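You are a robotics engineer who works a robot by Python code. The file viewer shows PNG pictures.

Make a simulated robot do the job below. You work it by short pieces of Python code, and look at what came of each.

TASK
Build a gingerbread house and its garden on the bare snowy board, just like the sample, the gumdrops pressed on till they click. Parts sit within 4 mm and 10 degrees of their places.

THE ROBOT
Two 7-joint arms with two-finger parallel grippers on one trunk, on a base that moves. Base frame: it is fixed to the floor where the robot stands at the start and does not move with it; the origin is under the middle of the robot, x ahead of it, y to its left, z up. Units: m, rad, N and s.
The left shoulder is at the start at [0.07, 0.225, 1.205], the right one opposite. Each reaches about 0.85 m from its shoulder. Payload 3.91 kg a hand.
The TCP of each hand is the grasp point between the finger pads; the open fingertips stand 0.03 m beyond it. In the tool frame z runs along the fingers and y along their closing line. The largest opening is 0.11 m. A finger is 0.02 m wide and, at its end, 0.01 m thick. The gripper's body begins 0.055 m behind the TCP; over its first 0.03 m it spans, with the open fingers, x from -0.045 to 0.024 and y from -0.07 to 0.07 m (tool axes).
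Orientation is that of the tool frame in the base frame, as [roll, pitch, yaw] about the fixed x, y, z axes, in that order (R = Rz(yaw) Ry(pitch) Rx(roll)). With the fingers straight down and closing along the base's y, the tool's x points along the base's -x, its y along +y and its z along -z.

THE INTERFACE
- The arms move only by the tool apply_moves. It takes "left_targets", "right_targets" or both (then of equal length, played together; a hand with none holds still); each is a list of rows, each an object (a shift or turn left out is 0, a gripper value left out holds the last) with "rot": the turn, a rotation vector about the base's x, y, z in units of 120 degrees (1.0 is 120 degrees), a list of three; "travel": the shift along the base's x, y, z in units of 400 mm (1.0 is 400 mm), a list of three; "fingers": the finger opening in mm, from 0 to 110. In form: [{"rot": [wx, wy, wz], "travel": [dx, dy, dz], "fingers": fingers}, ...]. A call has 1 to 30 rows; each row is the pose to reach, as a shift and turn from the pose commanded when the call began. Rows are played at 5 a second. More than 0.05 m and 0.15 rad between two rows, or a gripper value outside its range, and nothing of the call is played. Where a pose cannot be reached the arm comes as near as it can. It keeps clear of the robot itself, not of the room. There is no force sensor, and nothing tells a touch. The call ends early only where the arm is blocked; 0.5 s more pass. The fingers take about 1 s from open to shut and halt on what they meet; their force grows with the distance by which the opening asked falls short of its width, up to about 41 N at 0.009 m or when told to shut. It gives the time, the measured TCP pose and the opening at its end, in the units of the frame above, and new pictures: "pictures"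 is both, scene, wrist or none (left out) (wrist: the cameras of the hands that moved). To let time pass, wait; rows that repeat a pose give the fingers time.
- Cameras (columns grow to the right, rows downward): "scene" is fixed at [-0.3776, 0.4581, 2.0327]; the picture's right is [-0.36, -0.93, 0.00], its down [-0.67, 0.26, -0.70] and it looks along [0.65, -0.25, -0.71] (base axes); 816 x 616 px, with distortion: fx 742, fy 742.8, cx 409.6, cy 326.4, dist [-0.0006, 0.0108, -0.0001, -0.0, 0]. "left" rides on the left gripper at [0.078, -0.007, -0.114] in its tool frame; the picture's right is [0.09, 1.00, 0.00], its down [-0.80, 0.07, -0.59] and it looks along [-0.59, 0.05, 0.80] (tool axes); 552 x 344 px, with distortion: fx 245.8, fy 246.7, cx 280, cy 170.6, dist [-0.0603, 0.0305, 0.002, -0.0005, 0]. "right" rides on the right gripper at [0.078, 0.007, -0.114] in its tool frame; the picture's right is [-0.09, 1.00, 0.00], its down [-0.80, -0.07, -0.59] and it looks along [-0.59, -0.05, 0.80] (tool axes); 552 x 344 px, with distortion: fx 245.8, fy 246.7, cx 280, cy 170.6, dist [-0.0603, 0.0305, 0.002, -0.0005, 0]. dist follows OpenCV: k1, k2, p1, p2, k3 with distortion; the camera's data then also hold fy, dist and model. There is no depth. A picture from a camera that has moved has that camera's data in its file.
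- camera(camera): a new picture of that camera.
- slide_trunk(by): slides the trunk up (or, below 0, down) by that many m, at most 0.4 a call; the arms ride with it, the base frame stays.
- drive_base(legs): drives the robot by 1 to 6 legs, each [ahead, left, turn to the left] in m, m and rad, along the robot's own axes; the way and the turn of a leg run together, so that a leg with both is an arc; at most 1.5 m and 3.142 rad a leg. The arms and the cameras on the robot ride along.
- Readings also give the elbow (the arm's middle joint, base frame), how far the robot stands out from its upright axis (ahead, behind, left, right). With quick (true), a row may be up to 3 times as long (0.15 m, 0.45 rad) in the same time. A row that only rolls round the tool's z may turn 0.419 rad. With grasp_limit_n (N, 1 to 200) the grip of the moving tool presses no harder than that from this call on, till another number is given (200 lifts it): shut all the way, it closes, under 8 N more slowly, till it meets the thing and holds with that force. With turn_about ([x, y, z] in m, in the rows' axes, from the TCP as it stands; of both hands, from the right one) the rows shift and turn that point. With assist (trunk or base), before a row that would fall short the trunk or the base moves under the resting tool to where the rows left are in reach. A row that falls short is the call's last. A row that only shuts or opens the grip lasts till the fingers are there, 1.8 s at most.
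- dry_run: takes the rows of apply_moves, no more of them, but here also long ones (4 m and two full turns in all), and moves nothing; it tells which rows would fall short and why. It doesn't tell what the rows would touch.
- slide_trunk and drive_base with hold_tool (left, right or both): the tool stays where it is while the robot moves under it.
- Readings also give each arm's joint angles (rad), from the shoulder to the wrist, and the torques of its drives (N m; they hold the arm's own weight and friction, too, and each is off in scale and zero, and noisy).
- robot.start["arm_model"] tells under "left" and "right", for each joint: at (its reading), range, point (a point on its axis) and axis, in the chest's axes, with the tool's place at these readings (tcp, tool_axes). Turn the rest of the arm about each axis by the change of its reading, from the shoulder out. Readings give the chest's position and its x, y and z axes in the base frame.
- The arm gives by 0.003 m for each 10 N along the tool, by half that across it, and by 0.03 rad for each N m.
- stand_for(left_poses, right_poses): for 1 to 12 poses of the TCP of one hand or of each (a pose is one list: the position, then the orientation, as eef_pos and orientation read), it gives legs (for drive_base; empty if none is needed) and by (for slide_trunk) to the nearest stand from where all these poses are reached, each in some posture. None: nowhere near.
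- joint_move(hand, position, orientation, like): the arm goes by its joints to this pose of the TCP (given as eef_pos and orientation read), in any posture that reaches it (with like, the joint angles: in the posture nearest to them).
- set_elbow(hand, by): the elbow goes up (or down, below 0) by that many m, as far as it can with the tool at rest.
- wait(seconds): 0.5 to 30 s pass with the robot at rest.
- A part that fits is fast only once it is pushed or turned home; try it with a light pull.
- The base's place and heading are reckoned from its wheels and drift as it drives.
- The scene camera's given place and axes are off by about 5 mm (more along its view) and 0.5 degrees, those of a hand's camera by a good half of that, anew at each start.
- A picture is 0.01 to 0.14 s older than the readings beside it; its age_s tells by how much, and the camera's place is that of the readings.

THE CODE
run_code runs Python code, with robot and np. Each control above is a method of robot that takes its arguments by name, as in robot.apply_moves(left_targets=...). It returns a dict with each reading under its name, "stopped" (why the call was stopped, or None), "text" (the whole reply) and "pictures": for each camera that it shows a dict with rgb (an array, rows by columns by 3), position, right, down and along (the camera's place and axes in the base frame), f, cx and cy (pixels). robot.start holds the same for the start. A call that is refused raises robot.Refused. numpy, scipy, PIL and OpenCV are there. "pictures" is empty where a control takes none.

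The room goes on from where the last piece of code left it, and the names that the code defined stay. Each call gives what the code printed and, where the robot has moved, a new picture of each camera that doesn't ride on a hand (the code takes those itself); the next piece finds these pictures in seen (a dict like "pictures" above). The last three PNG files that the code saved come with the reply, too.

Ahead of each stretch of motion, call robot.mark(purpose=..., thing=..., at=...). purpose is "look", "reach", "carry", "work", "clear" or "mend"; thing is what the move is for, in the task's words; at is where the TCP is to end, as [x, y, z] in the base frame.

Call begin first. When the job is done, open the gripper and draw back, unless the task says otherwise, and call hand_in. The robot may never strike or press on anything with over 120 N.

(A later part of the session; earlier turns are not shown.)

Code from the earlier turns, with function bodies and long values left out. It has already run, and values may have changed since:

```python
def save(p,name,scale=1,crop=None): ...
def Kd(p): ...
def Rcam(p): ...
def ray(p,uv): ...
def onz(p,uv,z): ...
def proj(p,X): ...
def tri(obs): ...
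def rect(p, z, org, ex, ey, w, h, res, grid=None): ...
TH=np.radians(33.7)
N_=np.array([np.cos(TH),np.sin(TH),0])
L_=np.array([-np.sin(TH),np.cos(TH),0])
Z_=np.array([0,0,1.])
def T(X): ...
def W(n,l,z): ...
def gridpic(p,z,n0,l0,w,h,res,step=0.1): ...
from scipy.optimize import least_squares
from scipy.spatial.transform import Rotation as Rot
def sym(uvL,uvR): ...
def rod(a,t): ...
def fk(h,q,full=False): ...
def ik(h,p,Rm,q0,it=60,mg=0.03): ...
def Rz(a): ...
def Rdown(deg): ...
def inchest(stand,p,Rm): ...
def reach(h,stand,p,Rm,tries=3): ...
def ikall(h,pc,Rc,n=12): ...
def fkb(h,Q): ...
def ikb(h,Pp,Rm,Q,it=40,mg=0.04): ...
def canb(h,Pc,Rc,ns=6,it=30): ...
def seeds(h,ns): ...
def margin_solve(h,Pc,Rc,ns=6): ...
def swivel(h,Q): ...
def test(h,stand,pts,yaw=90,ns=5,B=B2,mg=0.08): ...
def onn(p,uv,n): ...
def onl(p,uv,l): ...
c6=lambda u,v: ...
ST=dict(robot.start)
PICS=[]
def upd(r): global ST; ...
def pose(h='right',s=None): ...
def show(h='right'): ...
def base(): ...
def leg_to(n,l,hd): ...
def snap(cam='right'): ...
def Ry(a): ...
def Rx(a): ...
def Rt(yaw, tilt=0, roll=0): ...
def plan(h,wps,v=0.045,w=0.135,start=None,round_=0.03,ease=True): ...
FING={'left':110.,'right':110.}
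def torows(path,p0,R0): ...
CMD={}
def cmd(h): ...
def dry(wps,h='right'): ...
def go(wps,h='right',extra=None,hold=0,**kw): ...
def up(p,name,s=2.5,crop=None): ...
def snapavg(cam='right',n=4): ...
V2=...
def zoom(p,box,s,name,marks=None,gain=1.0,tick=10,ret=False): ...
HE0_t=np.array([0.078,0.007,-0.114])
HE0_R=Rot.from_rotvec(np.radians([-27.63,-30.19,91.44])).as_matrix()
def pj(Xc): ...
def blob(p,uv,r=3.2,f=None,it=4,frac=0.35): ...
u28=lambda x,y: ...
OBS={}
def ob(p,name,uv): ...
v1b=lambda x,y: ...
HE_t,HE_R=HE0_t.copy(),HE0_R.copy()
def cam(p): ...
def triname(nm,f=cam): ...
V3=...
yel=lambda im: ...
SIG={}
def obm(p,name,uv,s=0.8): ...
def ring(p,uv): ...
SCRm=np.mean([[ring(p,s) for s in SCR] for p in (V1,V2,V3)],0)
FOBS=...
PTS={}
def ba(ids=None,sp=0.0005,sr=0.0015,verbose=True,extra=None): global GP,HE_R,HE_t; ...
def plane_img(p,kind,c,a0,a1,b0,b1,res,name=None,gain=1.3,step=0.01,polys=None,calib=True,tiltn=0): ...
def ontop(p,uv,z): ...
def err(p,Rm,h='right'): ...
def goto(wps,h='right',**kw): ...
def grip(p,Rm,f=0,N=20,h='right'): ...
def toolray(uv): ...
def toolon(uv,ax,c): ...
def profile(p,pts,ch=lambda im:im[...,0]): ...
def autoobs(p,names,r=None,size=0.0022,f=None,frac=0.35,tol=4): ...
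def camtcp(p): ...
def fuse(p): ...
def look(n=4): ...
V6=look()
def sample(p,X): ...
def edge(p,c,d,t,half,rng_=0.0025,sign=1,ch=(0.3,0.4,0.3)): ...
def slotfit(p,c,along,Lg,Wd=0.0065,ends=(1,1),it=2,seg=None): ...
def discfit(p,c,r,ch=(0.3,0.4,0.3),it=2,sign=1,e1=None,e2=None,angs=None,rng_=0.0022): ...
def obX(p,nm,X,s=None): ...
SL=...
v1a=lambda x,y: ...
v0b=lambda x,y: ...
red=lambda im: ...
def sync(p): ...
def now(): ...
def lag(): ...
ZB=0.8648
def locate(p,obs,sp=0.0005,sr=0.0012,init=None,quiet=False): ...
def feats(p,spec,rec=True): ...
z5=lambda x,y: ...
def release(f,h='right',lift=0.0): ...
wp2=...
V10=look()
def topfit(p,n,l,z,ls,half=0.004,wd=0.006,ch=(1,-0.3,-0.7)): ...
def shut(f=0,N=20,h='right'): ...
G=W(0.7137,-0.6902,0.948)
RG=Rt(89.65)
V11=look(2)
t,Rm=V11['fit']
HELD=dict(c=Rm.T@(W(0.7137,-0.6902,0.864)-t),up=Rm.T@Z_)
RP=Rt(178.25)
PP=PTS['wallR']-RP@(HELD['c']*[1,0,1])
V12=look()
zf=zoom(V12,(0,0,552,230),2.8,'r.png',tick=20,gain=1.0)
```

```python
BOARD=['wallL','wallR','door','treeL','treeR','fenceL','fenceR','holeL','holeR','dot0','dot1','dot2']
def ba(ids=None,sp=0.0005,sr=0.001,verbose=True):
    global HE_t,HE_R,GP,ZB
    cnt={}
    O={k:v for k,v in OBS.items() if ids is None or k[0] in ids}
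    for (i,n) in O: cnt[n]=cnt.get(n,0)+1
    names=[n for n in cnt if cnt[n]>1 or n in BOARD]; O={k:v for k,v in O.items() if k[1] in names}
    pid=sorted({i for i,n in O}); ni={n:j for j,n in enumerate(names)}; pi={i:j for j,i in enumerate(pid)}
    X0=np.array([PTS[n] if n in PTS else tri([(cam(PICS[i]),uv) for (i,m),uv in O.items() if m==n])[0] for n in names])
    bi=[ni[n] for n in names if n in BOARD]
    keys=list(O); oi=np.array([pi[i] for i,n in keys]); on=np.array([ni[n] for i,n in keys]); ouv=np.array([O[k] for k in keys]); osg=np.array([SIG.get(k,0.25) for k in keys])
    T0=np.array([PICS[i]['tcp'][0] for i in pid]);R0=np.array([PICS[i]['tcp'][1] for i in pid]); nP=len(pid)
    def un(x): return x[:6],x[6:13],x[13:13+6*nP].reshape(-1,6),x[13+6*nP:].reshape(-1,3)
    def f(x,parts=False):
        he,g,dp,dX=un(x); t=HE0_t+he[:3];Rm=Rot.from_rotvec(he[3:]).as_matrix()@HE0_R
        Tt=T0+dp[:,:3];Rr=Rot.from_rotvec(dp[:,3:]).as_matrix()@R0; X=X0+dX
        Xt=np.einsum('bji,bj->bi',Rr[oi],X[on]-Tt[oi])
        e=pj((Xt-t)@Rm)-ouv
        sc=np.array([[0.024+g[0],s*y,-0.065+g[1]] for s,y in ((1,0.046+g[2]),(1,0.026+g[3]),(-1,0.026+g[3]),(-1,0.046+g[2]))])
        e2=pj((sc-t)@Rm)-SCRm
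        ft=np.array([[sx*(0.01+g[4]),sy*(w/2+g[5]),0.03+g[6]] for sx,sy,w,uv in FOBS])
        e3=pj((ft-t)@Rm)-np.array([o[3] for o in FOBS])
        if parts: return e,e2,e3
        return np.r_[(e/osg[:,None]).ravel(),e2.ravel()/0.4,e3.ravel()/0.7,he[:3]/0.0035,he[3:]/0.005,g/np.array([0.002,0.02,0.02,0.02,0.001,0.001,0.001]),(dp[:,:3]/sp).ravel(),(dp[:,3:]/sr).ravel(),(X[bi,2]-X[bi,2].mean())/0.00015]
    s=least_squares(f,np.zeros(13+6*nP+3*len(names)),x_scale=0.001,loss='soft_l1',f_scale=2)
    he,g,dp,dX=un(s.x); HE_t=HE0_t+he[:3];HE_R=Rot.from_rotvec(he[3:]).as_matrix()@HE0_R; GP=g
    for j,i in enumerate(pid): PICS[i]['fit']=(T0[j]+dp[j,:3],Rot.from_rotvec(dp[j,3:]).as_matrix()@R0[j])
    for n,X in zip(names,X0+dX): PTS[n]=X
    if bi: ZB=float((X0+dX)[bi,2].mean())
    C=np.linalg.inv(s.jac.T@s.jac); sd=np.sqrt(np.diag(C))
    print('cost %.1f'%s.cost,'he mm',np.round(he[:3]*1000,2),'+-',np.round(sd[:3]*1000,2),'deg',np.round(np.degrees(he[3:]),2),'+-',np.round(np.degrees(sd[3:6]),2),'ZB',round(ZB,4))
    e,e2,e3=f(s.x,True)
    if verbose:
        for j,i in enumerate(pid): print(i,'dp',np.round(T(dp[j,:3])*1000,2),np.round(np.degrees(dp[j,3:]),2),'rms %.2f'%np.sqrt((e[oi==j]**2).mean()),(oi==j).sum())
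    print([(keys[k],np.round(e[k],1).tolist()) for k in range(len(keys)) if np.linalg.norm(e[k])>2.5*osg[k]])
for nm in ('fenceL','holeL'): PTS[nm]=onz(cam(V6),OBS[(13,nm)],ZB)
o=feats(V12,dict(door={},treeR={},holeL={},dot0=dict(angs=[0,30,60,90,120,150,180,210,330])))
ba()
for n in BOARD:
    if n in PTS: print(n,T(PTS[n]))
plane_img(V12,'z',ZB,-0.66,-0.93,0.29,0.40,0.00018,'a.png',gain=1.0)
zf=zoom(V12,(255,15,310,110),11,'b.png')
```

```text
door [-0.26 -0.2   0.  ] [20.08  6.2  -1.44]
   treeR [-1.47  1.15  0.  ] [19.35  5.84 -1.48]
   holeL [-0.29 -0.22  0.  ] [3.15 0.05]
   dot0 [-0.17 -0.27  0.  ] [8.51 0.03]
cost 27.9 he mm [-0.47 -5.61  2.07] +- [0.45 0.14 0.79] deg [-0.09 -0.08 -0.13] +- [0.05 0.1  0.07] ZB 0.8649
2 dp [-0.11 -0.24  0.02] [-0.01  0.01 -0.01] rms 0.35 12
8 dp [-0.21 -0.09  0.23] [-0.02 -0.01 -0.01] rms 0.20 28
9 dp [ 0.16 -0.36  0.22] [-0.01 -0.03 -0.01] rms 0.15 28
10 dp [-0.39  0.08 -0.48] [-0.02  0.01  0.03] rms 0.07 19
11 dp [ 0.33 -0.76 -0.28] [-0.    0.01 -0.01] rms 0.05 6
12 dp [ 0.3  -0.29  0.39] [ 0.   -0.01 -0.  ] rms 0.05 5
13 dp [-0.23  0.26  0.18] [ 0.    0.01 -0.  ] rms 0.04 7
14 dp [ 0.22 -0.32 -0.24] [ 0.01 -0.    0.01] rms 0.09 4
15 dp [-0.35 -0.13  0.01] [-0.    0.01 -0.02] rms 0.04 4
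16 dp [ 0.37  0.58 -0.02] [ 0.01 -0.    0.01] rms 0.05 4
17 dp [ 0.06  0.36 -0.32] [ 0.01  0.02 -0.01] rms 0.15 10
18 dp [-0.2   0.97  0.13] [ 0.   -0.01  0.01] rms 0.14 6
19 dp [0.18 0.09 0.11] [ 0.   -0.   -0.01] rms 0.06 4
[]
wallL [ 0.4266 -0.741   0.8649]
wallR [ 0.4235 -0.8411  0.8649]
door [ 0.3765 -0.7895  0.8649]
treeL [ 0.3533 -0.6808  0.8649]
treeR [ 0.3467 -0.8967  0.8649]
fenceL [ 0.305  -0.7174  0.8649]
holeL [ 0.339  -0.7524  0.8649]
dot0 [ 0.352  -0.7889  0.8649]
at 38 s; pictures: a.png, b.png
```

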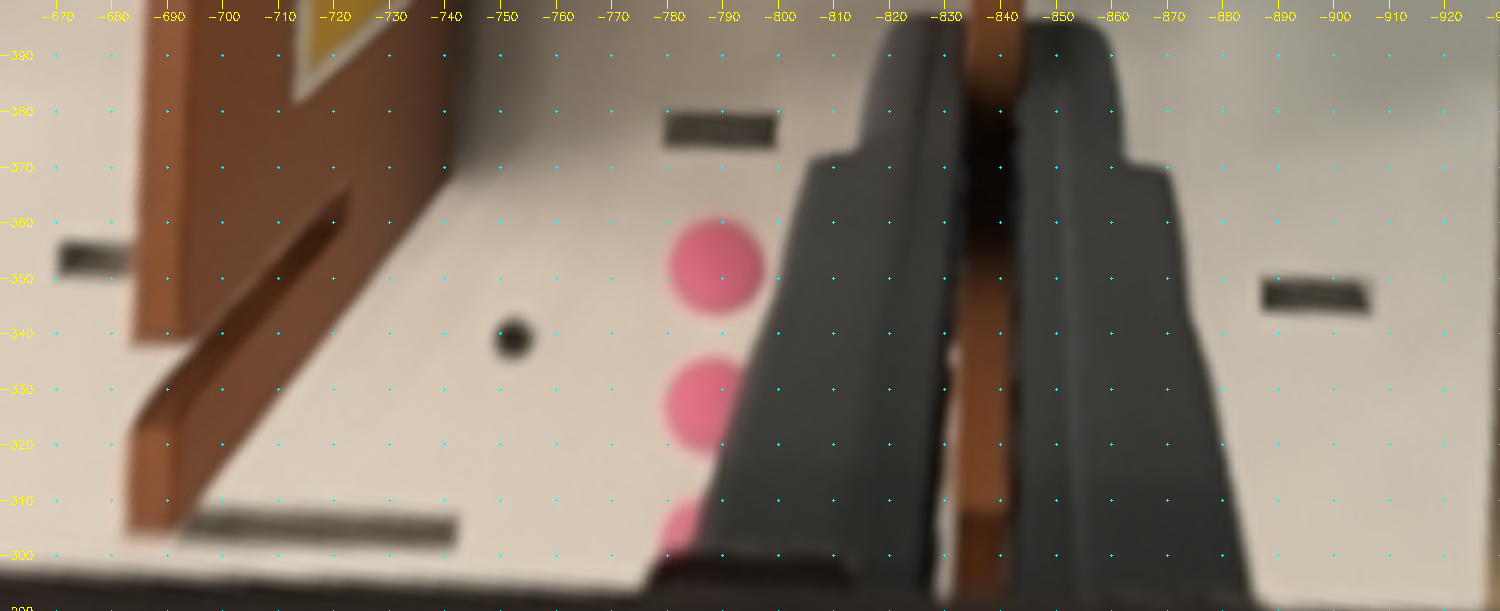

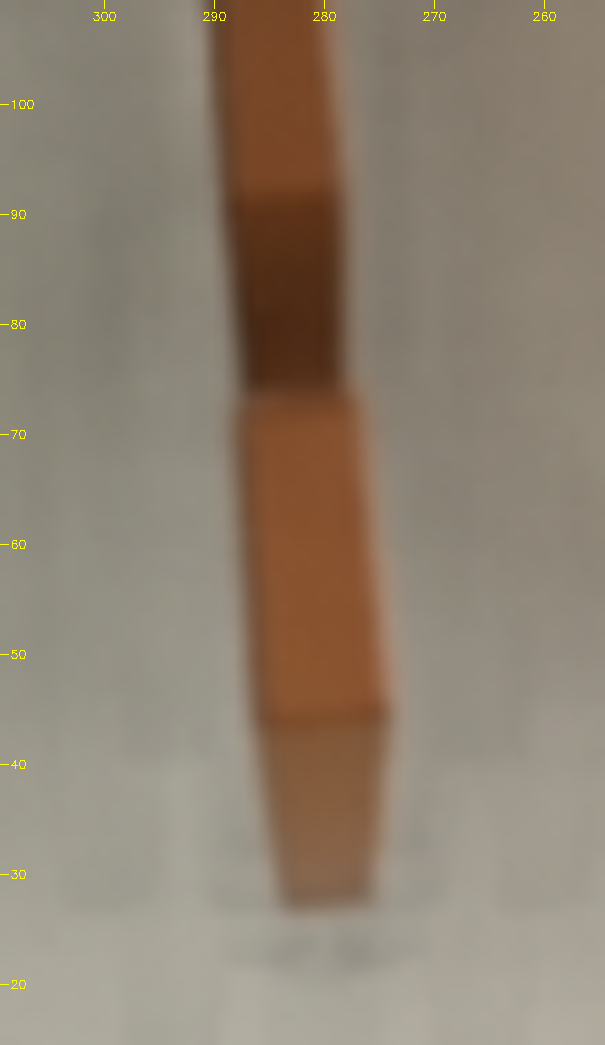

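```python
a1,a2=toolon(zf(323,715),2,0.0148),toolon(zf(327,907),2,0.0848); print(a1,a2)
HELD['c']=np.array([(a1[0]+a2[0])/2-0.058,a2[1],0.0848])
def rel(p,target,Rp,c=None):
    t,Rm=p['fit']; c=HELD['c'] if c is None else c
    d=T(t+Rm@c-target)*1000; print('part minus place mm',np.round(d,2),'deg',np.round(np.degrees(Rz(-TH)@Rot.from_matrix(Rm@Rp.T).as_rotvec()),2)); return d
RP=Rt(178.22); PP=PTS['wallR']-RP@HELD['c']; rel(V12,PTS['wallR'],RP); sync(V12)
go([(PP+[0,0,0.012],RP,None,0.003),(PP+[0,0,0.0072],RP,None,0.0025)]); lag()
SP2=dict(door={},treeR={},holeL={},dot0=dict(angs=[0,30,60,90,120,150,180,210,330]))
V=look(); locate(V,feats(V,SP2)); rel(V,PTS['wallR'],RP);
```

```text
[ 0.0573 -0.0001  0.0148] [ 0.0574 -0.0002  0.0848]
part minus place mm [-2.16  0.06 16.9 ] deg [ 0.06  0.3  -0.09]
true-cmd mm [-0.2  0.2  0.7] deg [-0.05 -0.2  -0.1 ] w 0.0052 t 40.1 tq [-3.73, 15.64, -0.64, -1.79, 0.16, -0.14, 0.04]
   door [-0.33  0.76  0.  ] [20.36  6.16 -1.46]
   treeR [-0.68  0.51  0.  ] [19.6   6.02 -1.96]
   holeL [-0.56  1.04  0.  ] [3.16 0.09]
   dot0 [-0.56  0.76  0.  ] [8.64 0.08]
locate: shift [ 0.15 -0.58 -0.43] [-0.   -0.02  0.03] res px [[0.03, 0.09], [-0.02, -0.11], [0.15, -0.04], [-0.02, -0.05]]
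part minus place mm [ 0.28 -0.46  7.5 ] deg [-0.06 -0.21 -0.08]
at 40 s; pictures: scene
```

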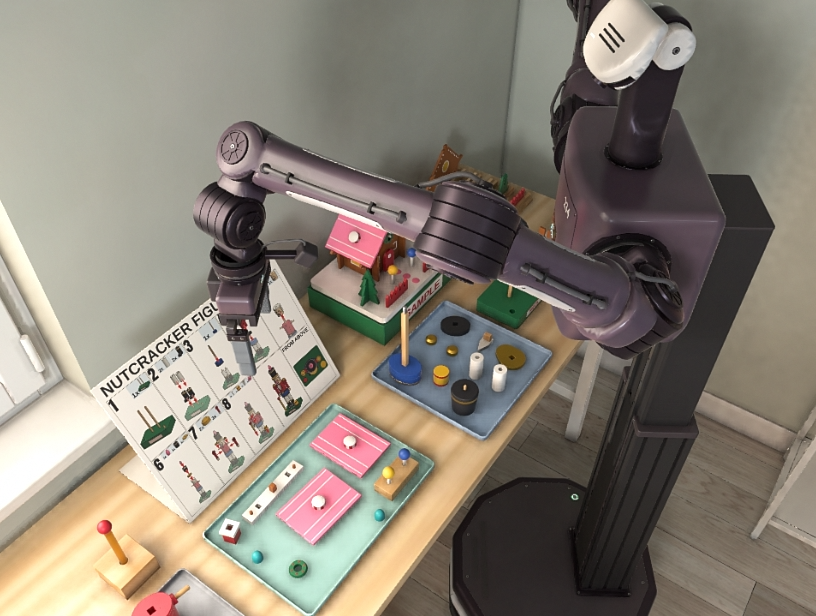

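```python
o=W(0,0.0004,0)
go([(PP+o+[0,0,0.004],RP,None,0.002)]); d=lag()
if d[2]<2:
    go([(PP+o+[0,0,-0.002],RP,None,0.003)]); lag()
V=look(); locate(V,feats(V,SP2)); rel(V,PTS['wallR'],RP);
zf=zoom(V,(0,0,552,230),2.8,'r.png',tick=20,gain=1.0)
```

```text
true-cmd mm [-0.7  0.8 -0. ] deg [-0.07 -0.26 -0.04] w 0.0052 t 40.9 tq [-3.09, 14.83, -1.17, -2.17, 0.15, 0.08, 0.03]
true-cmd mm [-0.  -0.1  2.1] deg [-0.07 -0.15 -0.12] w 0.0052 t 41.7 tq [-3.48, 13.55, -1.21, -1.79, 0.15, -0.17, -0.04]
   door [-0.01  0.26  0.  ] [20.17  5.98 -1.65]
   treeR [-0.16  0.31  0.  ] [19.72  5.92 -1.69]
   holeL [0.01 0.4  0.  ] [3.15 0.04]
   dot0 [0.03 0.26 0.  ] [8.63 0.05]
locate: shift [ 0.01 -0.26 -0.04] [-0.   -0.    0.02] res px [[-0.03, 0.01], [0.04, -0.08], [0.08, 0.01], [-0.02, 0.05]]
part minus place mm [ 0.2  -0.05  0.02] deg [-0.07 -0.15 -0.1 ]
at 42 s; pictures: scene, r.png
```

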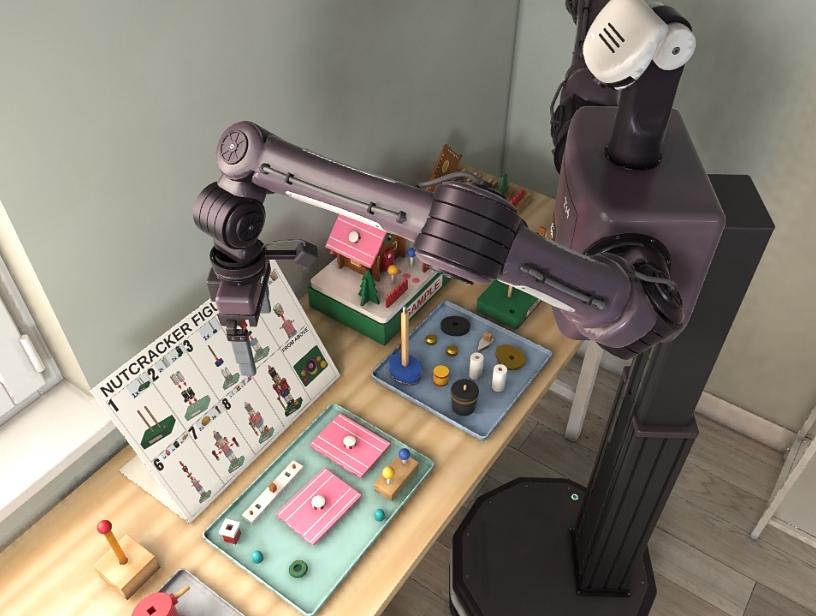

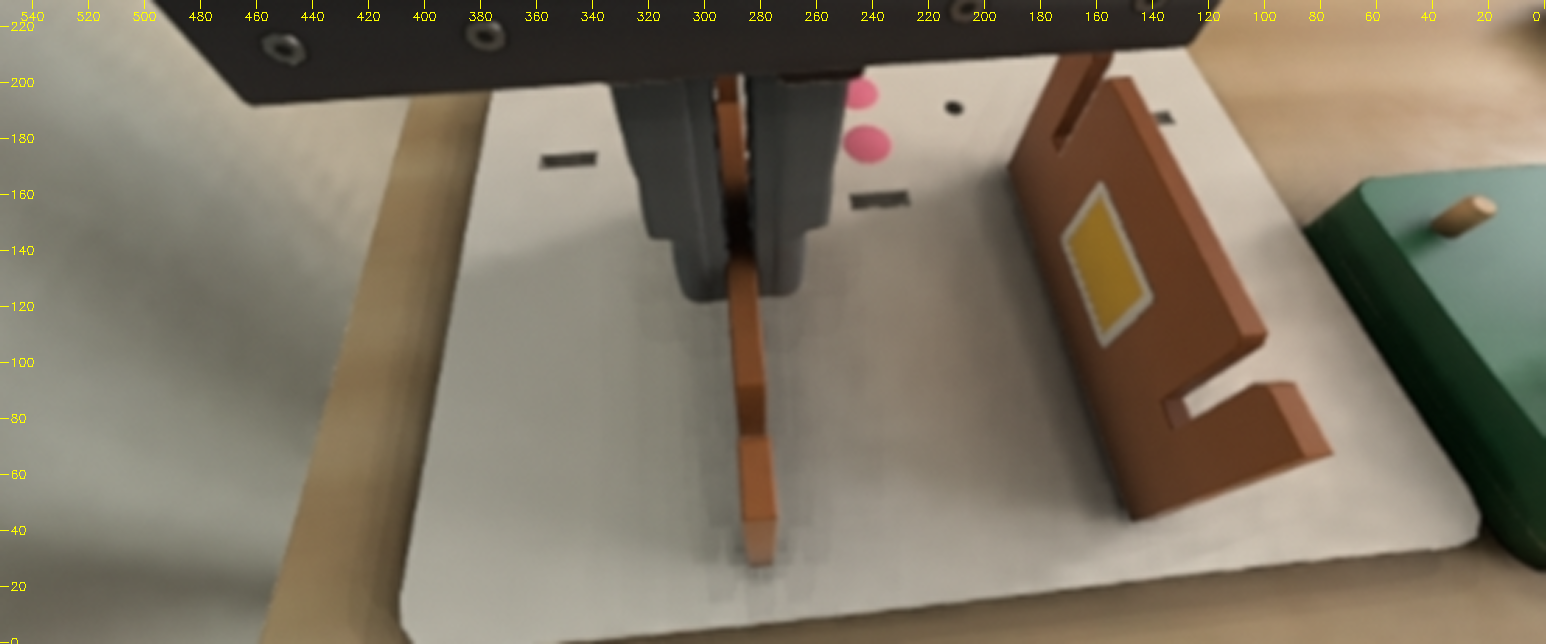

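```python
VW=V
plane_img(V2,'n',0.6105,-0.60,-0.93,0.865,0.93,0.00021,'a.png')
plane_img(V2,'n',0.6605,-0.60,-0.93,0.865,0.95,0.00021,'b.png')
im1=plane_img(V6,'n',0.6100,-0.72,-0.93,0.86,0.93,0.00015)
im2=plane_img(V6,'n',0.6600,-0.72,-0.93,0.86,0.95,0.00015)
im3=plane_img(V3,'n',0.6160,-0.72,-0.93,0.86,0.93,0.00015)
save(np.vstack([im1,im2,im3]),'c.png')
```

```text
at 42 s; pictures: a.png, b.png, c.png
```

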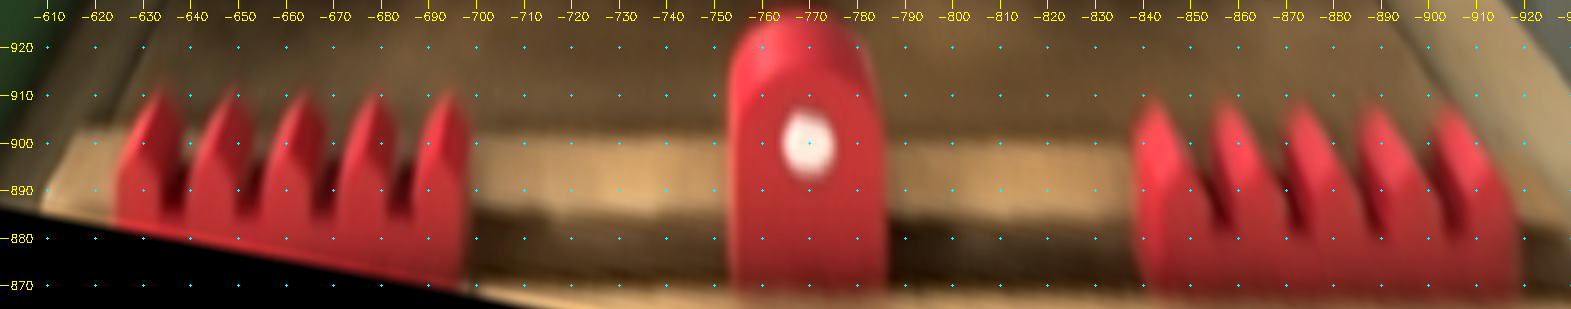

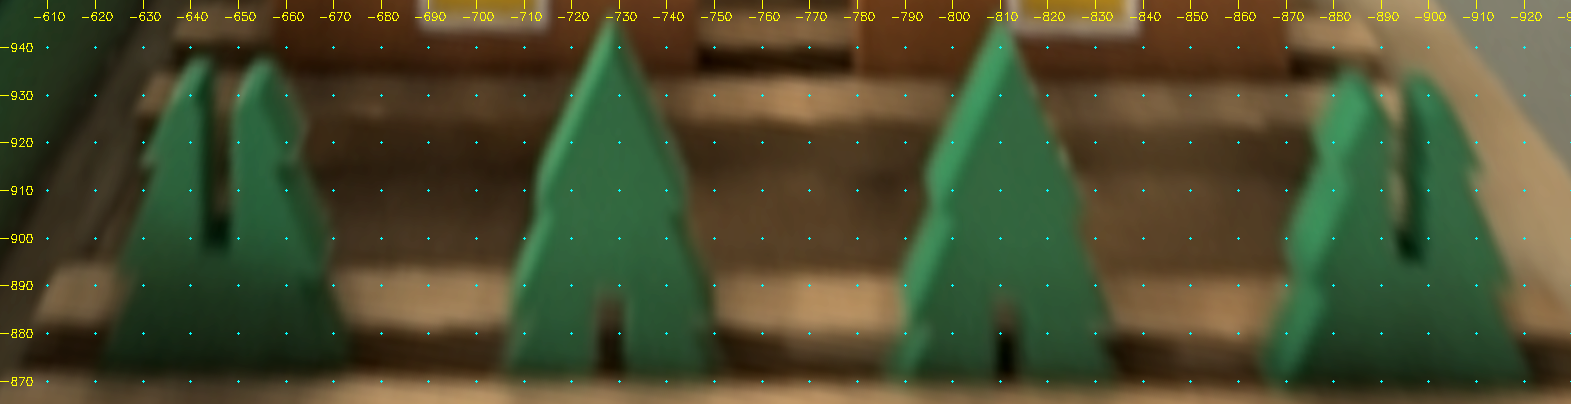

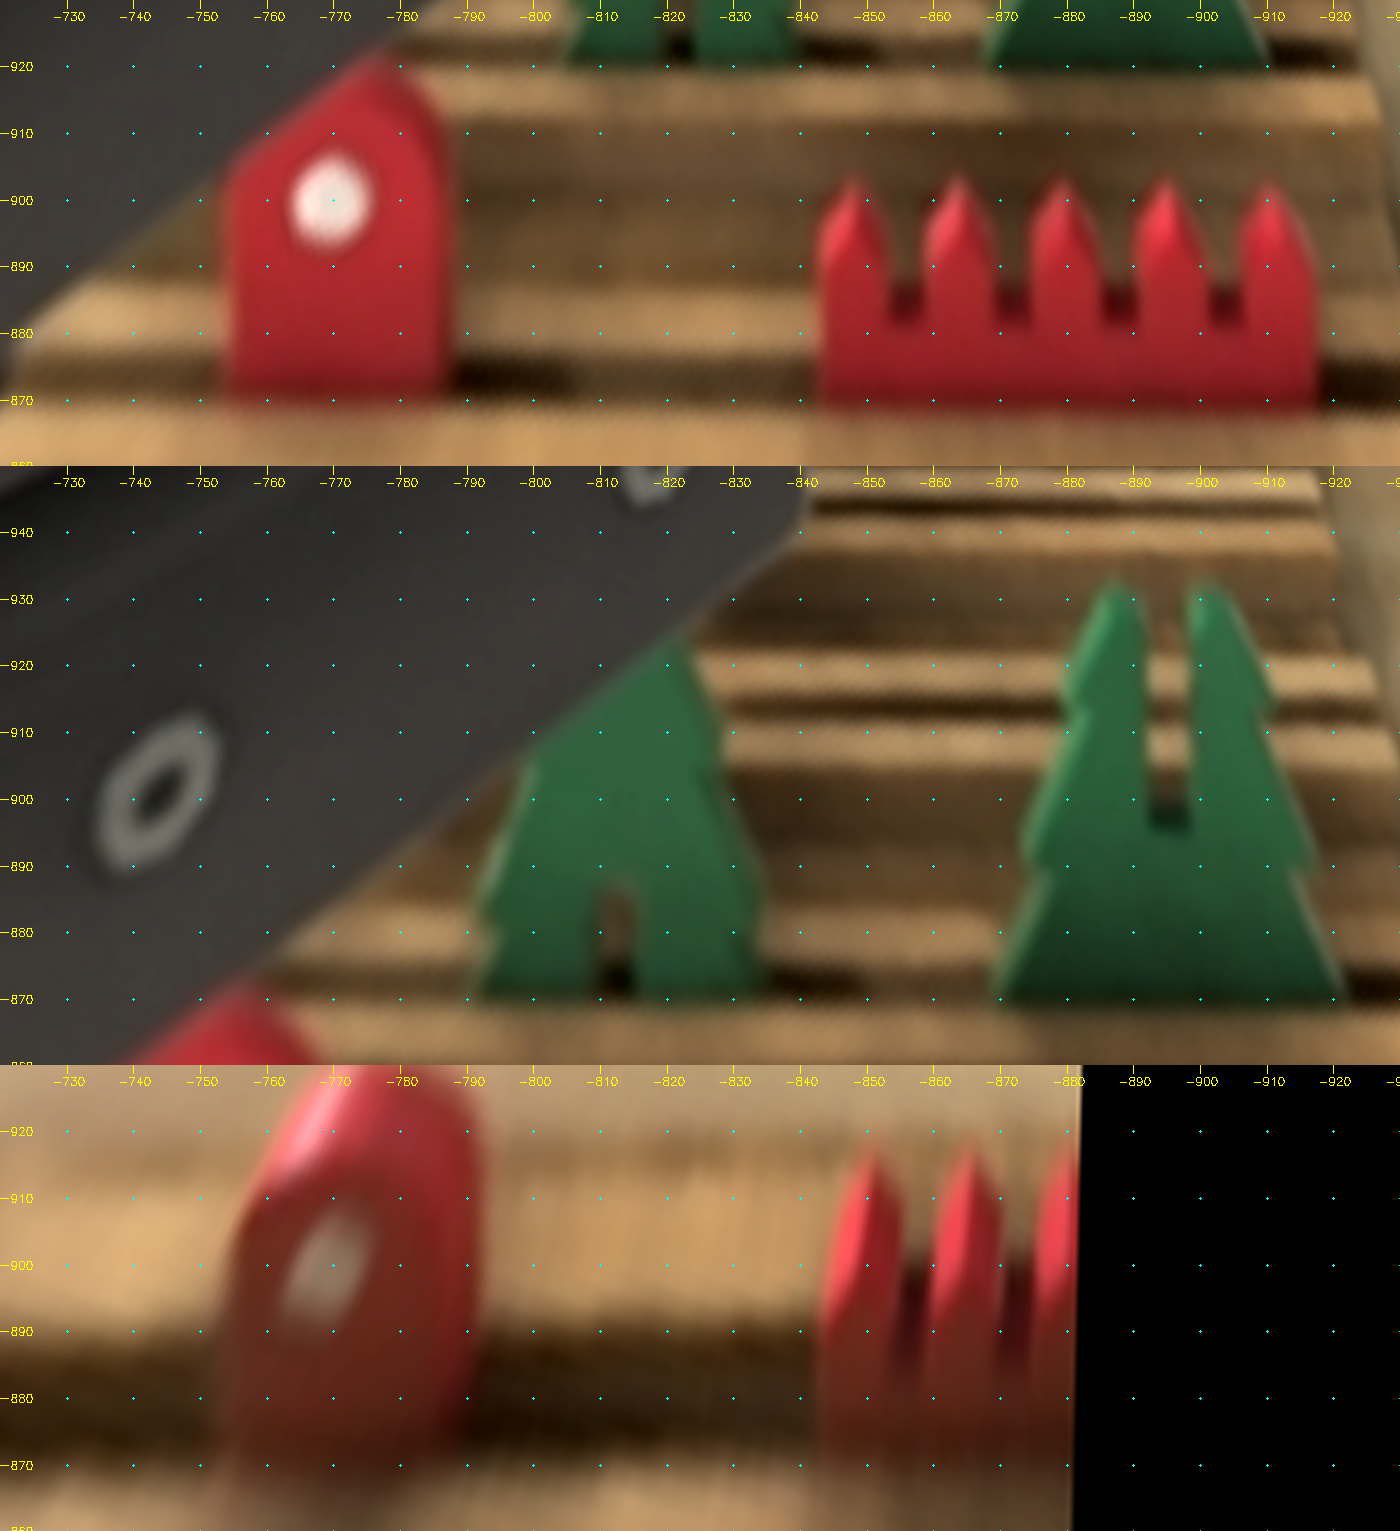

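```python
BC=(PTS['wallL']+PTS['wallR'])/2; BYAW=-1.76
def Bd(u,v,z=0): return BC+Rz(np.radians(BYAW))@W(u,v,z)
def toB(X): return T((np.array(X)-BC)@Rz(np.radians(BYAW)))
for n in BOARD:
    if n in PTS: print(n,np.round(toB(PTS[n])*1000,1))
for n,uv in dict(holeR=(-0.0871,-0.036),fenceR=(-0.1222,-0.070),dot1=(-0.098,0),dot2=(-0.123,0)).items(): PTS[n]=Bd(*uv)
BA_=np.radians(BYAW)
G=W(0.6130,-0.770,0.923); RG=Rt(89.6)
top=CMD['right'][0]
wp=[(top+[0,0,0.03],RP,20,0.025),(top+[0,0,0.05],RP,20),(W(0.55,-0.80,1.0),Rt(115),20),(G+[0,0,0.055],RG,20),(G+[0,0,0.025],RG,20,0.03),(G,RG,20,0.012)]
PD=PTS['door']+[0,0,0.059]
print(dry(wp+[(G+[0,0,0.06],RG,20),(PD+[0,0,0.05],Rt(88.2),20),(PD,Rt(88.2),20)]))
```

```text
wallL [ 0.  50.1 -0. ]
wallR [ -0.  -50.1   0. ]
door [-48.6   0.   -0. ]
treeL [-75.1 108.   -0. ]
treeR [ -75.1 -108.     0. ]
fenceL [-122.2   69.9    0. ]
holeL [-87.1  36.    0. ]
dot0 [-73.1  -0.1   0. ]
(16, 'every row is in reach')
at 42 s; pictures: scene
```

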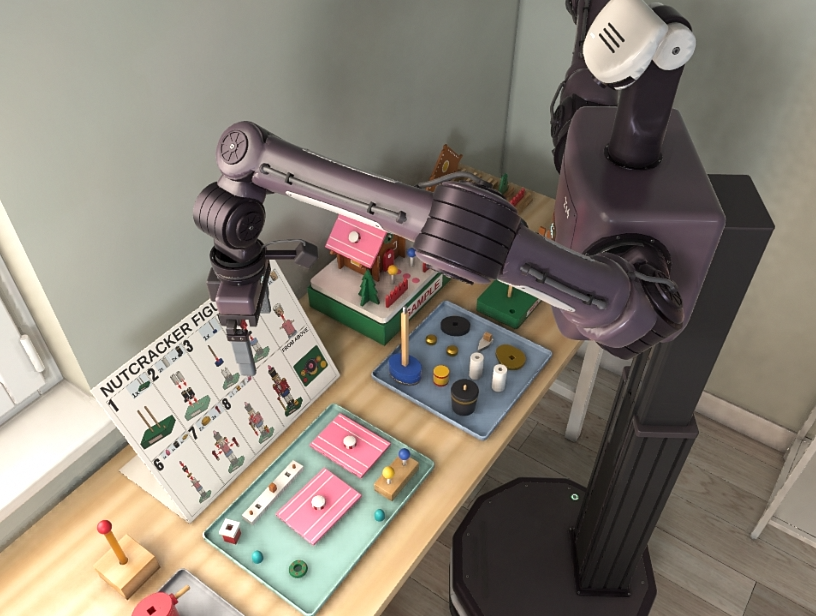

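```python
robot.mark(purpose='clear',thing='second side wall',at=(top+[0,0,0.05]).tolist())
release(20)
robot.mark(purpose='reach',thing='door',at=G.tolist())
go(wp); lag()
V=look(); zf=zoom(V,(200,0,380,215),5,'r.png',tick=20,gain=1.2)
plane_img(V,'z',0.900,-0.72,-0.82,0.59,0.635,0.0001,'a.png');
```

```text
true-cmd mm [-0.2  0.2  0.6] deg [-0.27  0.06  0.14] w 0.0201 t 46.5 tq [1.65, 15.06, 4.07, -2.14, 0.05, -0.01, -0.09]
at 47 s; pictures: scene, r.png, a.png
```

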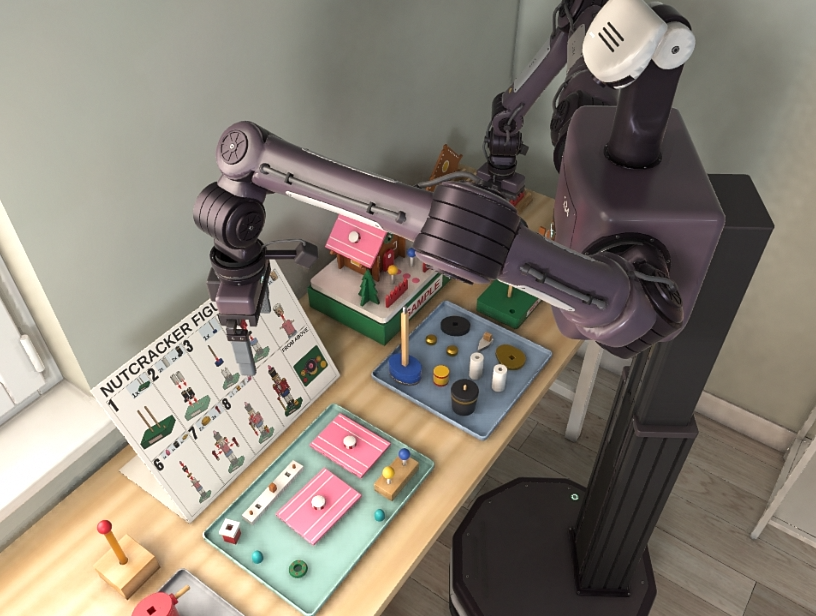

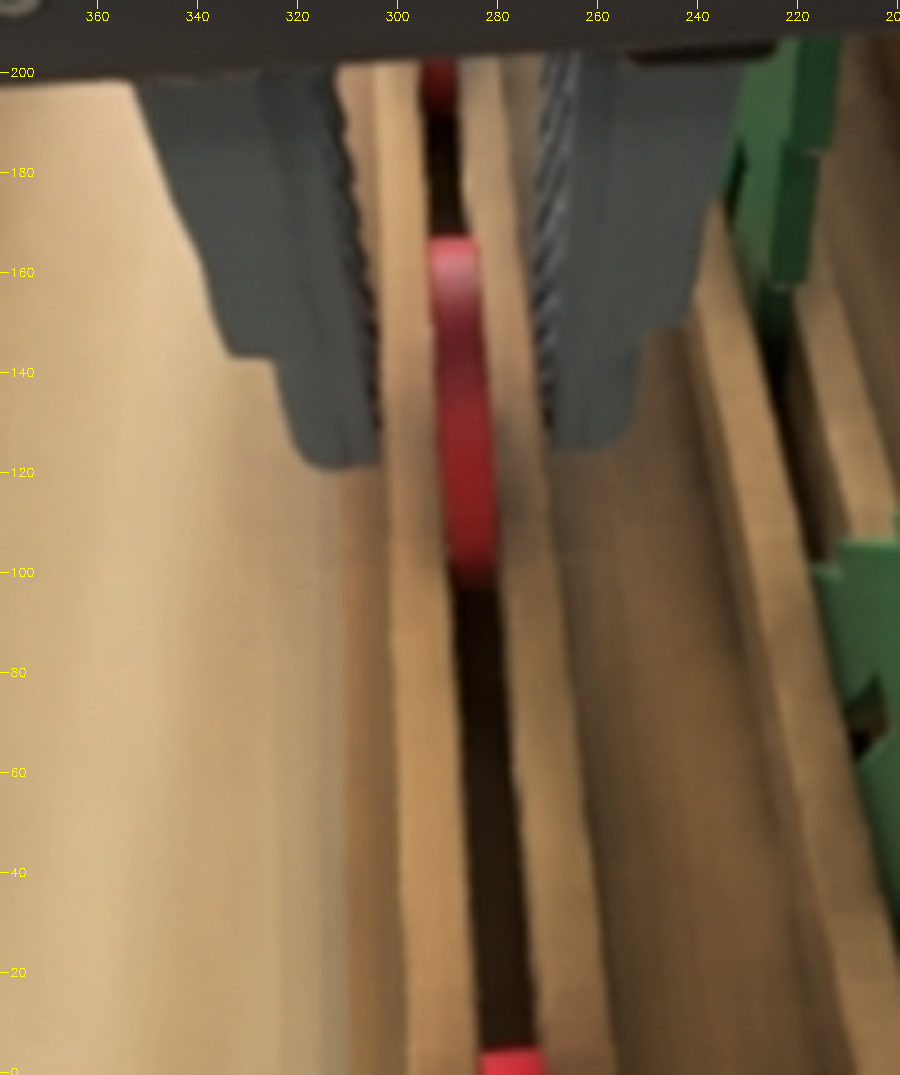

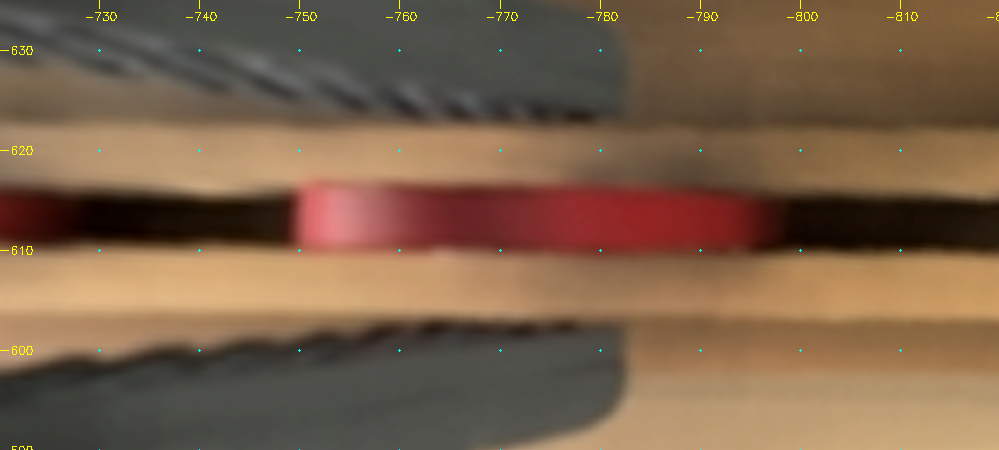

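```python
def held_from(p,X,name):
    global HELD
    t,Rm=p['tcp']; c=Rm.T@(X-t); HELD=dict(name=name,c=c*[1,0,1],up=Rm.T@Z_); print('held',np.round(c*1000,1),np.round(HELD['up'],4))
def autofeats(p,names,rec=True,tol=0.0022,verbose=False):
    o=[];q=cam(p);msg=[]
    for nm in names:
        X0=PTS[nm]; Xc=(X0-q['position'])@Rcam(q)
        if Xc[2]<0.03 or abs(Xc[0]/Xc[2])>1.15: continue
        uv=proj(q,X0)[0]; m=0.005/Xc[2]*246
        if not(m<uv[0]<551-m and m<uv[1]<207): continue
        try:
            if nm in SL:
                Lg={0.0495:0.0500,0.020:0.0201}[SL[nm][1]]; X,i=slotfit(p,X0,SL[nm][0],Lg,0.0062)
                ok=abs(i[0]-Lg*1000)<0.8 and abs(i[1]-6.1)<0.55 and abs(i[2]-np.degrees(BA_))<1.3
            elif nm.startswith('dot'): X,i=discfit(p,X0,0.0086,ch=(0,1,0)); ok=abs(i[0]-8.6)<0.25 and i[1]<0.12
            else: X,i=discfit(p,X0,0.0033); ok=abs(i[0]-3.3)<0.35 and i[1]<0.15
        except Exception as e: continue
        ok=ok and np.linalg.norm(X-X0)<tol
        msg.append('%s%s%s'%('' if ok else 'x:',nm,np.round(T(X-X0)[:2]*1000,1).tolist() if ok else (i.tolist() if verbose else '')))
        if ok:
            uv=proj(q,X)[0]; o.append((X0,uv,0.25))
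            if rec: ob(p,nm,uv)
    print(' '.join(msg)); return o
FREE=['door','treeL','treeR','fenceL','fenceR','holeL','holeR','dot0','dot1','dot2']
def where(n=3):
    p=look(n); o=autofeats(p,FREE)
    if o: locate(p,o,quiet=True)
    else: p['fit']=p['tcp']; print('NO FEATURES')
    return p
shut(); held_from(V,W(0.6132,-0.770,0.864),'door')
RP=Rt(90+BYAW); TG=PTS['door']; PP=TG-RP@HELD['c']
robot.mark(purpose='carry',thing='door',at=PP.tolist())
go([(G+[0,0,0.015],RG,None,0.012),(G+[0,0,0.055],RG,None),(W(0.51,-0.793,0.985),RP,None),(PP+[0,0,0.05],RP,None),(PP+[0,0,0.028],RP,None,0.025),(PP+[0,0,0.015],RP,None,0.008)]); lag()
V=where(); zf=zoom(V,(0,0,552,230),2.8,'r.png',tick=20,gain=1.0); zf=zoom(V,(250,70,320,175),10,'a.png')
```

```text
shut: w 0.0048
held [-0.1 -0.5 59.6] [ 0.0047  0.0011 -1.    ]
true-cmd mm [-0.7 -0.4  0.3] deg [-0.39  0.03 -0.07] w 0.0048 t 51.1 tq [-4.64, 11.27, 0.06, -0.96, 0.1, 0.06, 0.05]
x:door x:treeL fenceL[-0.1, 0.5] holeL[0.0, 0.6] holeR[0.0, 0.5] dot0[-0.0, 0.5] dot1[-0.1, 0.4] dot2[-0.2, 0.4]
at 51 s; pictures: scene, r.png, a.png
```

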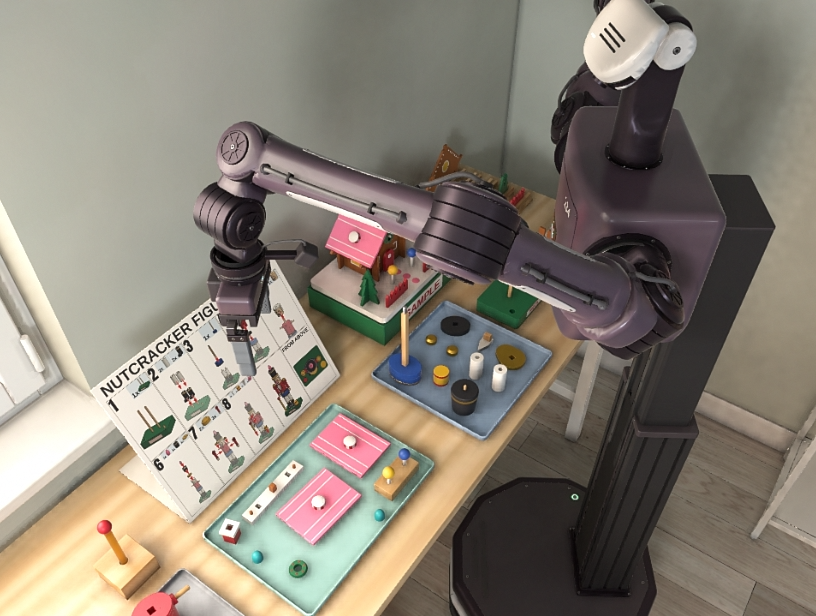

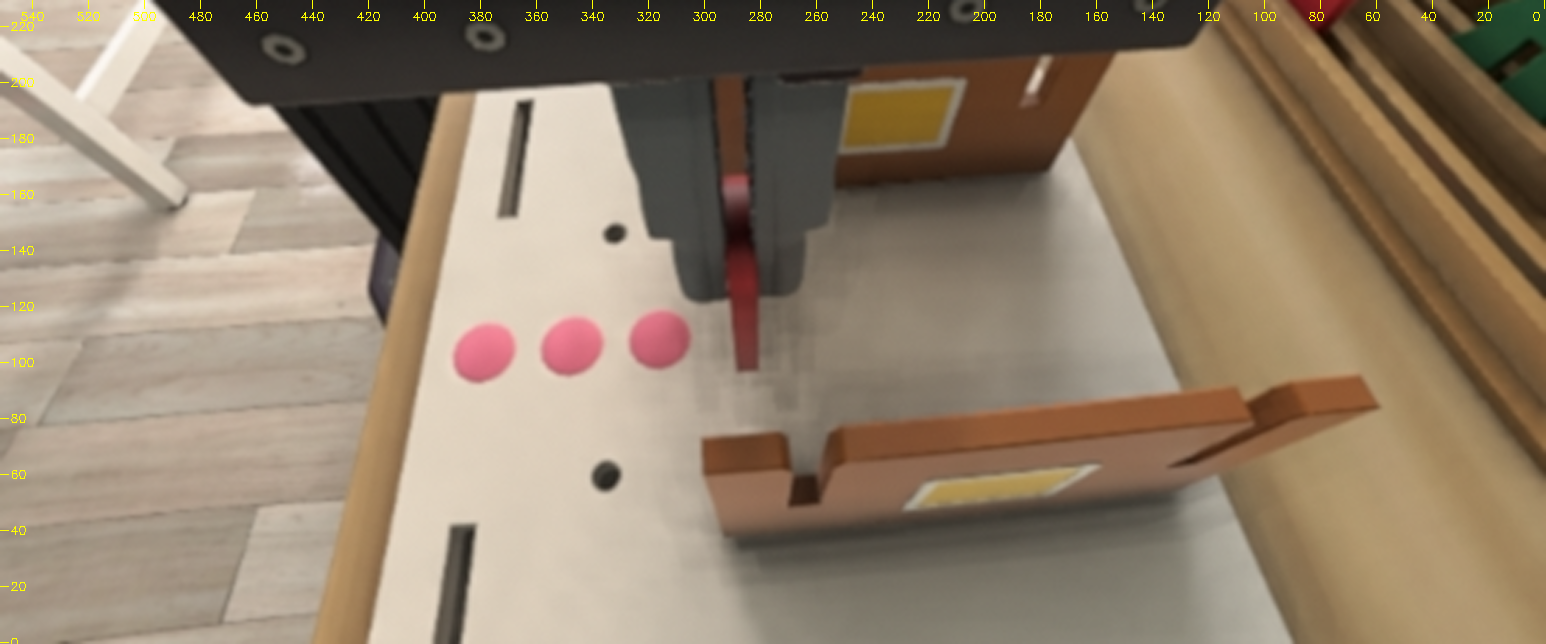

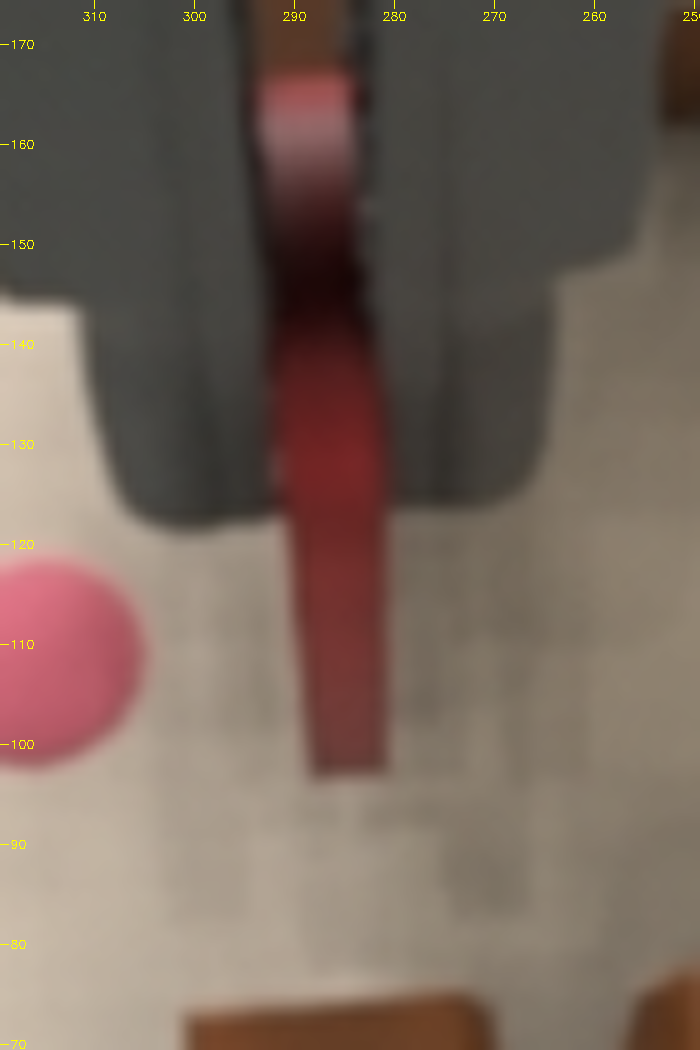

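```python
a=toolon(zf(349,776),2,HELD['c'][2]); print(a*1000)
def Rheld(Rp):
    "hand orientation that sets the held part upright, given its up axis in the tool (pitch only)"
    u=HELD['up']; return Rp@Ry(np.arctan2(u[0],-u[2]))
print(Rheld(RP)@HELD['up'])
def insert(V,TG,RP,mouth=0.0085,press=0.002):
    PP=TG-RP@HELD['c']; rel(V,TG,RP); sync(V)
    go([(PP+[0,0,mouth+0.0035],RP,None,0.003),(PP+[0,0,mouth-0.0035],RP,None,0.002)]); lag()
    V=where(); d=rel(V,TG,RP)
    if d[2]<mouth*1000-1.8:
        go([(PP+[0,0,-press],RP,None,0.003)]); lag(); V=where(); d=rel(V,TG,RP)
    else: print('ON THE RIM')
    return V,d,PP
if abs(a[0]-0.016-HELD['c'][0])<0.0012:
    HELD['c']=np.array([(a[0]-0.016+HELD['c'][0])/2,a[1],HELD['c'][2]]); RP=Rheld(RP)
    V,d,PP=insert(V,TG,RP); zf=zoom(V,(200,0,420,215),4,'r.png',tick=20)
```

```text
[15.5578 -0.4039 59.5877]
[-0.0009 -0.0006  1.    ]
part minus place mm [-0.3  -1.02 15.04] deg [-0.13  0.02 -0.07]
true-cmd mm [ 1.3 -0.3  0. ] deg [-0.12  0.07 -0.06] w 0.0048 t 52.4 tq [-4.78, 11.42, -0.31, -0.4, -0.06, -0.1, -0.02]
x:door x:fenceL holeL[1.1, -0.7] holeR[1.0, -0.5] dot0[1.0, -0.6] dot1[0.9, -0.8] dot2[0.9, -0.7]
part minus place mm [0.28 0.11 5.23] deg [-0.11  0.08 -0.08]
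true-cmd mm [-0.5  0.6  1.4] deg [-0.14 -0.05 -0.01] w 0.0048 t 53.5 tq [-4.43, 10.09, -0.86, -0.45, -0.14, -0.02, 0.03]
x:door x:fenceL holeL[-0.3, -0.2] holeR[-0.3, -0.1] dot0[-0.3, -0.2] dot1[-0.4, -0.3] dot2[-0.5, -0.4]
part minus place mm [-0.08  0.63 -0.61] deg [-0.14 -0.05 -0.04]
at 54 s; pictures: scene, r.png
```

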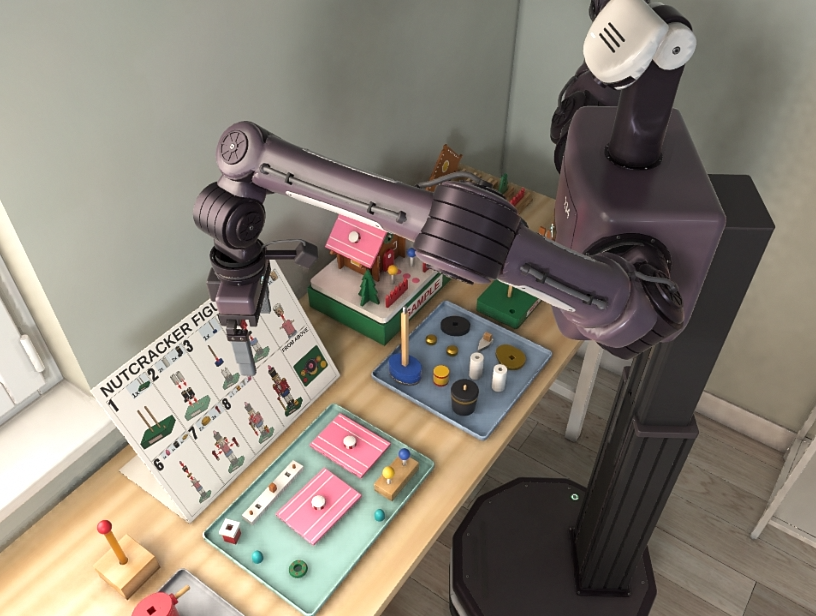

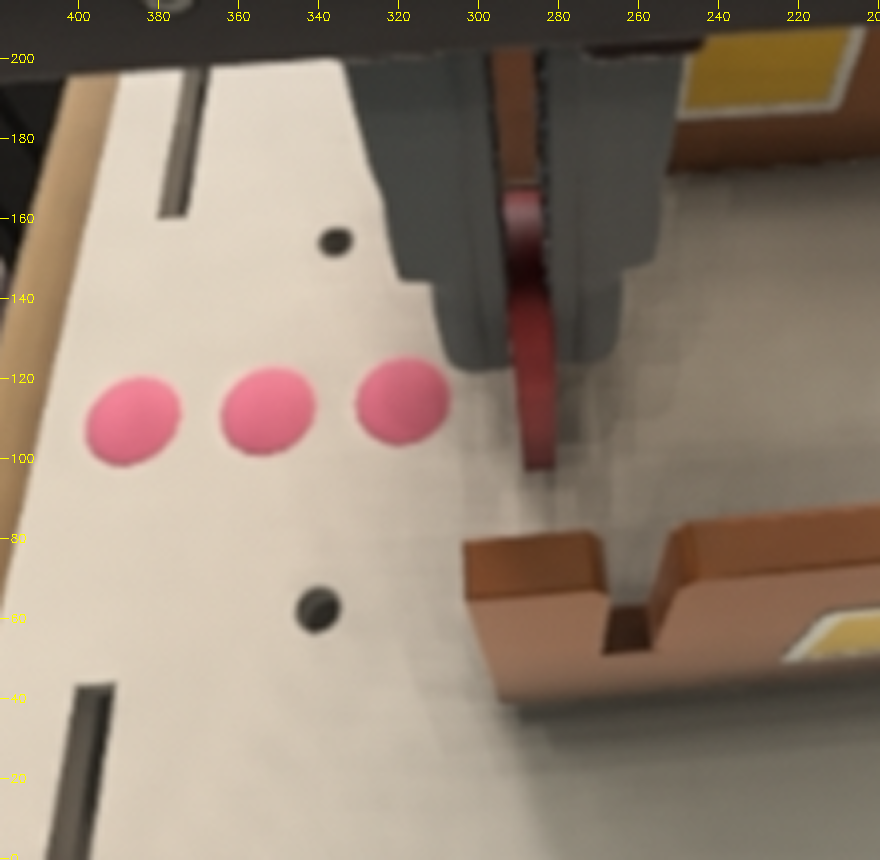

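```python
ba(verbose=False)
RG=Rt(89.6); RB=Rt(90+BYAW)
top=CMD['right'][0]
def cyc(G,TG,h,Rp=None):
    Rp=RB if Rp is None else Rp
    return dry([(top+[0,0,0.06],RB,20),(G+[0,0,0.07],RG,20),(G,RG,20),(G+[0,0,0.1],RG,20),(TG+[0,0,h+0.09],Rp,20),(TG+[0,0,h],Rp,20)])
print('fR',cyc(W(0.6125,-0.8797,0.905),PTS['fenceR'],0.041))
print('fL',cyc(W(0.614,-0.6605,0.905),PTS['fenceL'],0.041))
print('tR',cyc(W(0.6625,-0.8953,0.933),PTS['treeR'],0.069))
print('tL',cyc(W(0.664,-0.6455,0.933),PTS['treeL'],0.069))
print('tR up',cyc(W(0.663,-0.8118,0.94),PTS['treeR'],0.085,Rt(BYAW)))
print('tL up',cyc(W(0.6635,-0.7285,0.94),PTS['treeL'],0.085,Rt(BYAW)))
print('tL up',cyc(W(0.6635,-0.7285,0.94),PTS['treeL'],0.085,Rt(180+BYAW)))
print('g front',cyc(W(0.7635,-0.70,0.992),Bd(-0.04,0),0.137))
print('g back',cyc(W(0.8125,-0.8405,0.992),Bd(0.04,0),0.137))
```

```text
cost 32.1 he mm [-0.63 -5.63  2.08] +- [0.39 0.14 0.79] deg [-0.1  -0.06 -0.14] +- [0.04 0.09 0.06] ZB 0.8651
[]
fR (12, 'every row is in reach')
fL (12, 'every row is in reach')
tR (12, 'every row is in reach')
tL (12, 'right hand would fall short: row 10, 11 (row 10: joint 2, 4 at its end (1 is at the shoulder); short by 0.014 m and 0.0 rad; another posture of the arm reaches the last pose; with assist the robot looks for a place from which the rows are in reach)')
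tR up (14, 'every row is in reach')
tL up (15, 'right hand would fall short: row 13, 14 (row 13: joint 1, 4 at its end (1 is at the shoulder); short by 0.025 m and 0.122 rad; another posture of the arm reaches the last pose; with assist the robot looks for a place from which the rows are in reach)')
tL up (14, 'right hand would fall short: row 12, 13 (row 12: joint 1, 2, 4 at its end (1 is at the shoulder); short by 0.018 m and 0.087 rad; another posture of the arm reaches the last pose; with assist the robot looks for a place from which the rows are in reach)')
g front (14, 'right hand would fall short: row 12, 13, 14 (row 12: joint 2 at its end (1 is at the shoulder); short by 0.058 m and 0.0 rad; another posture of the arm reaches the last pose; with assist the robot looks for a place from which the rows are in reach)')
g back (14, 'every row is in reach')
at 54 s; pictures: scene
```

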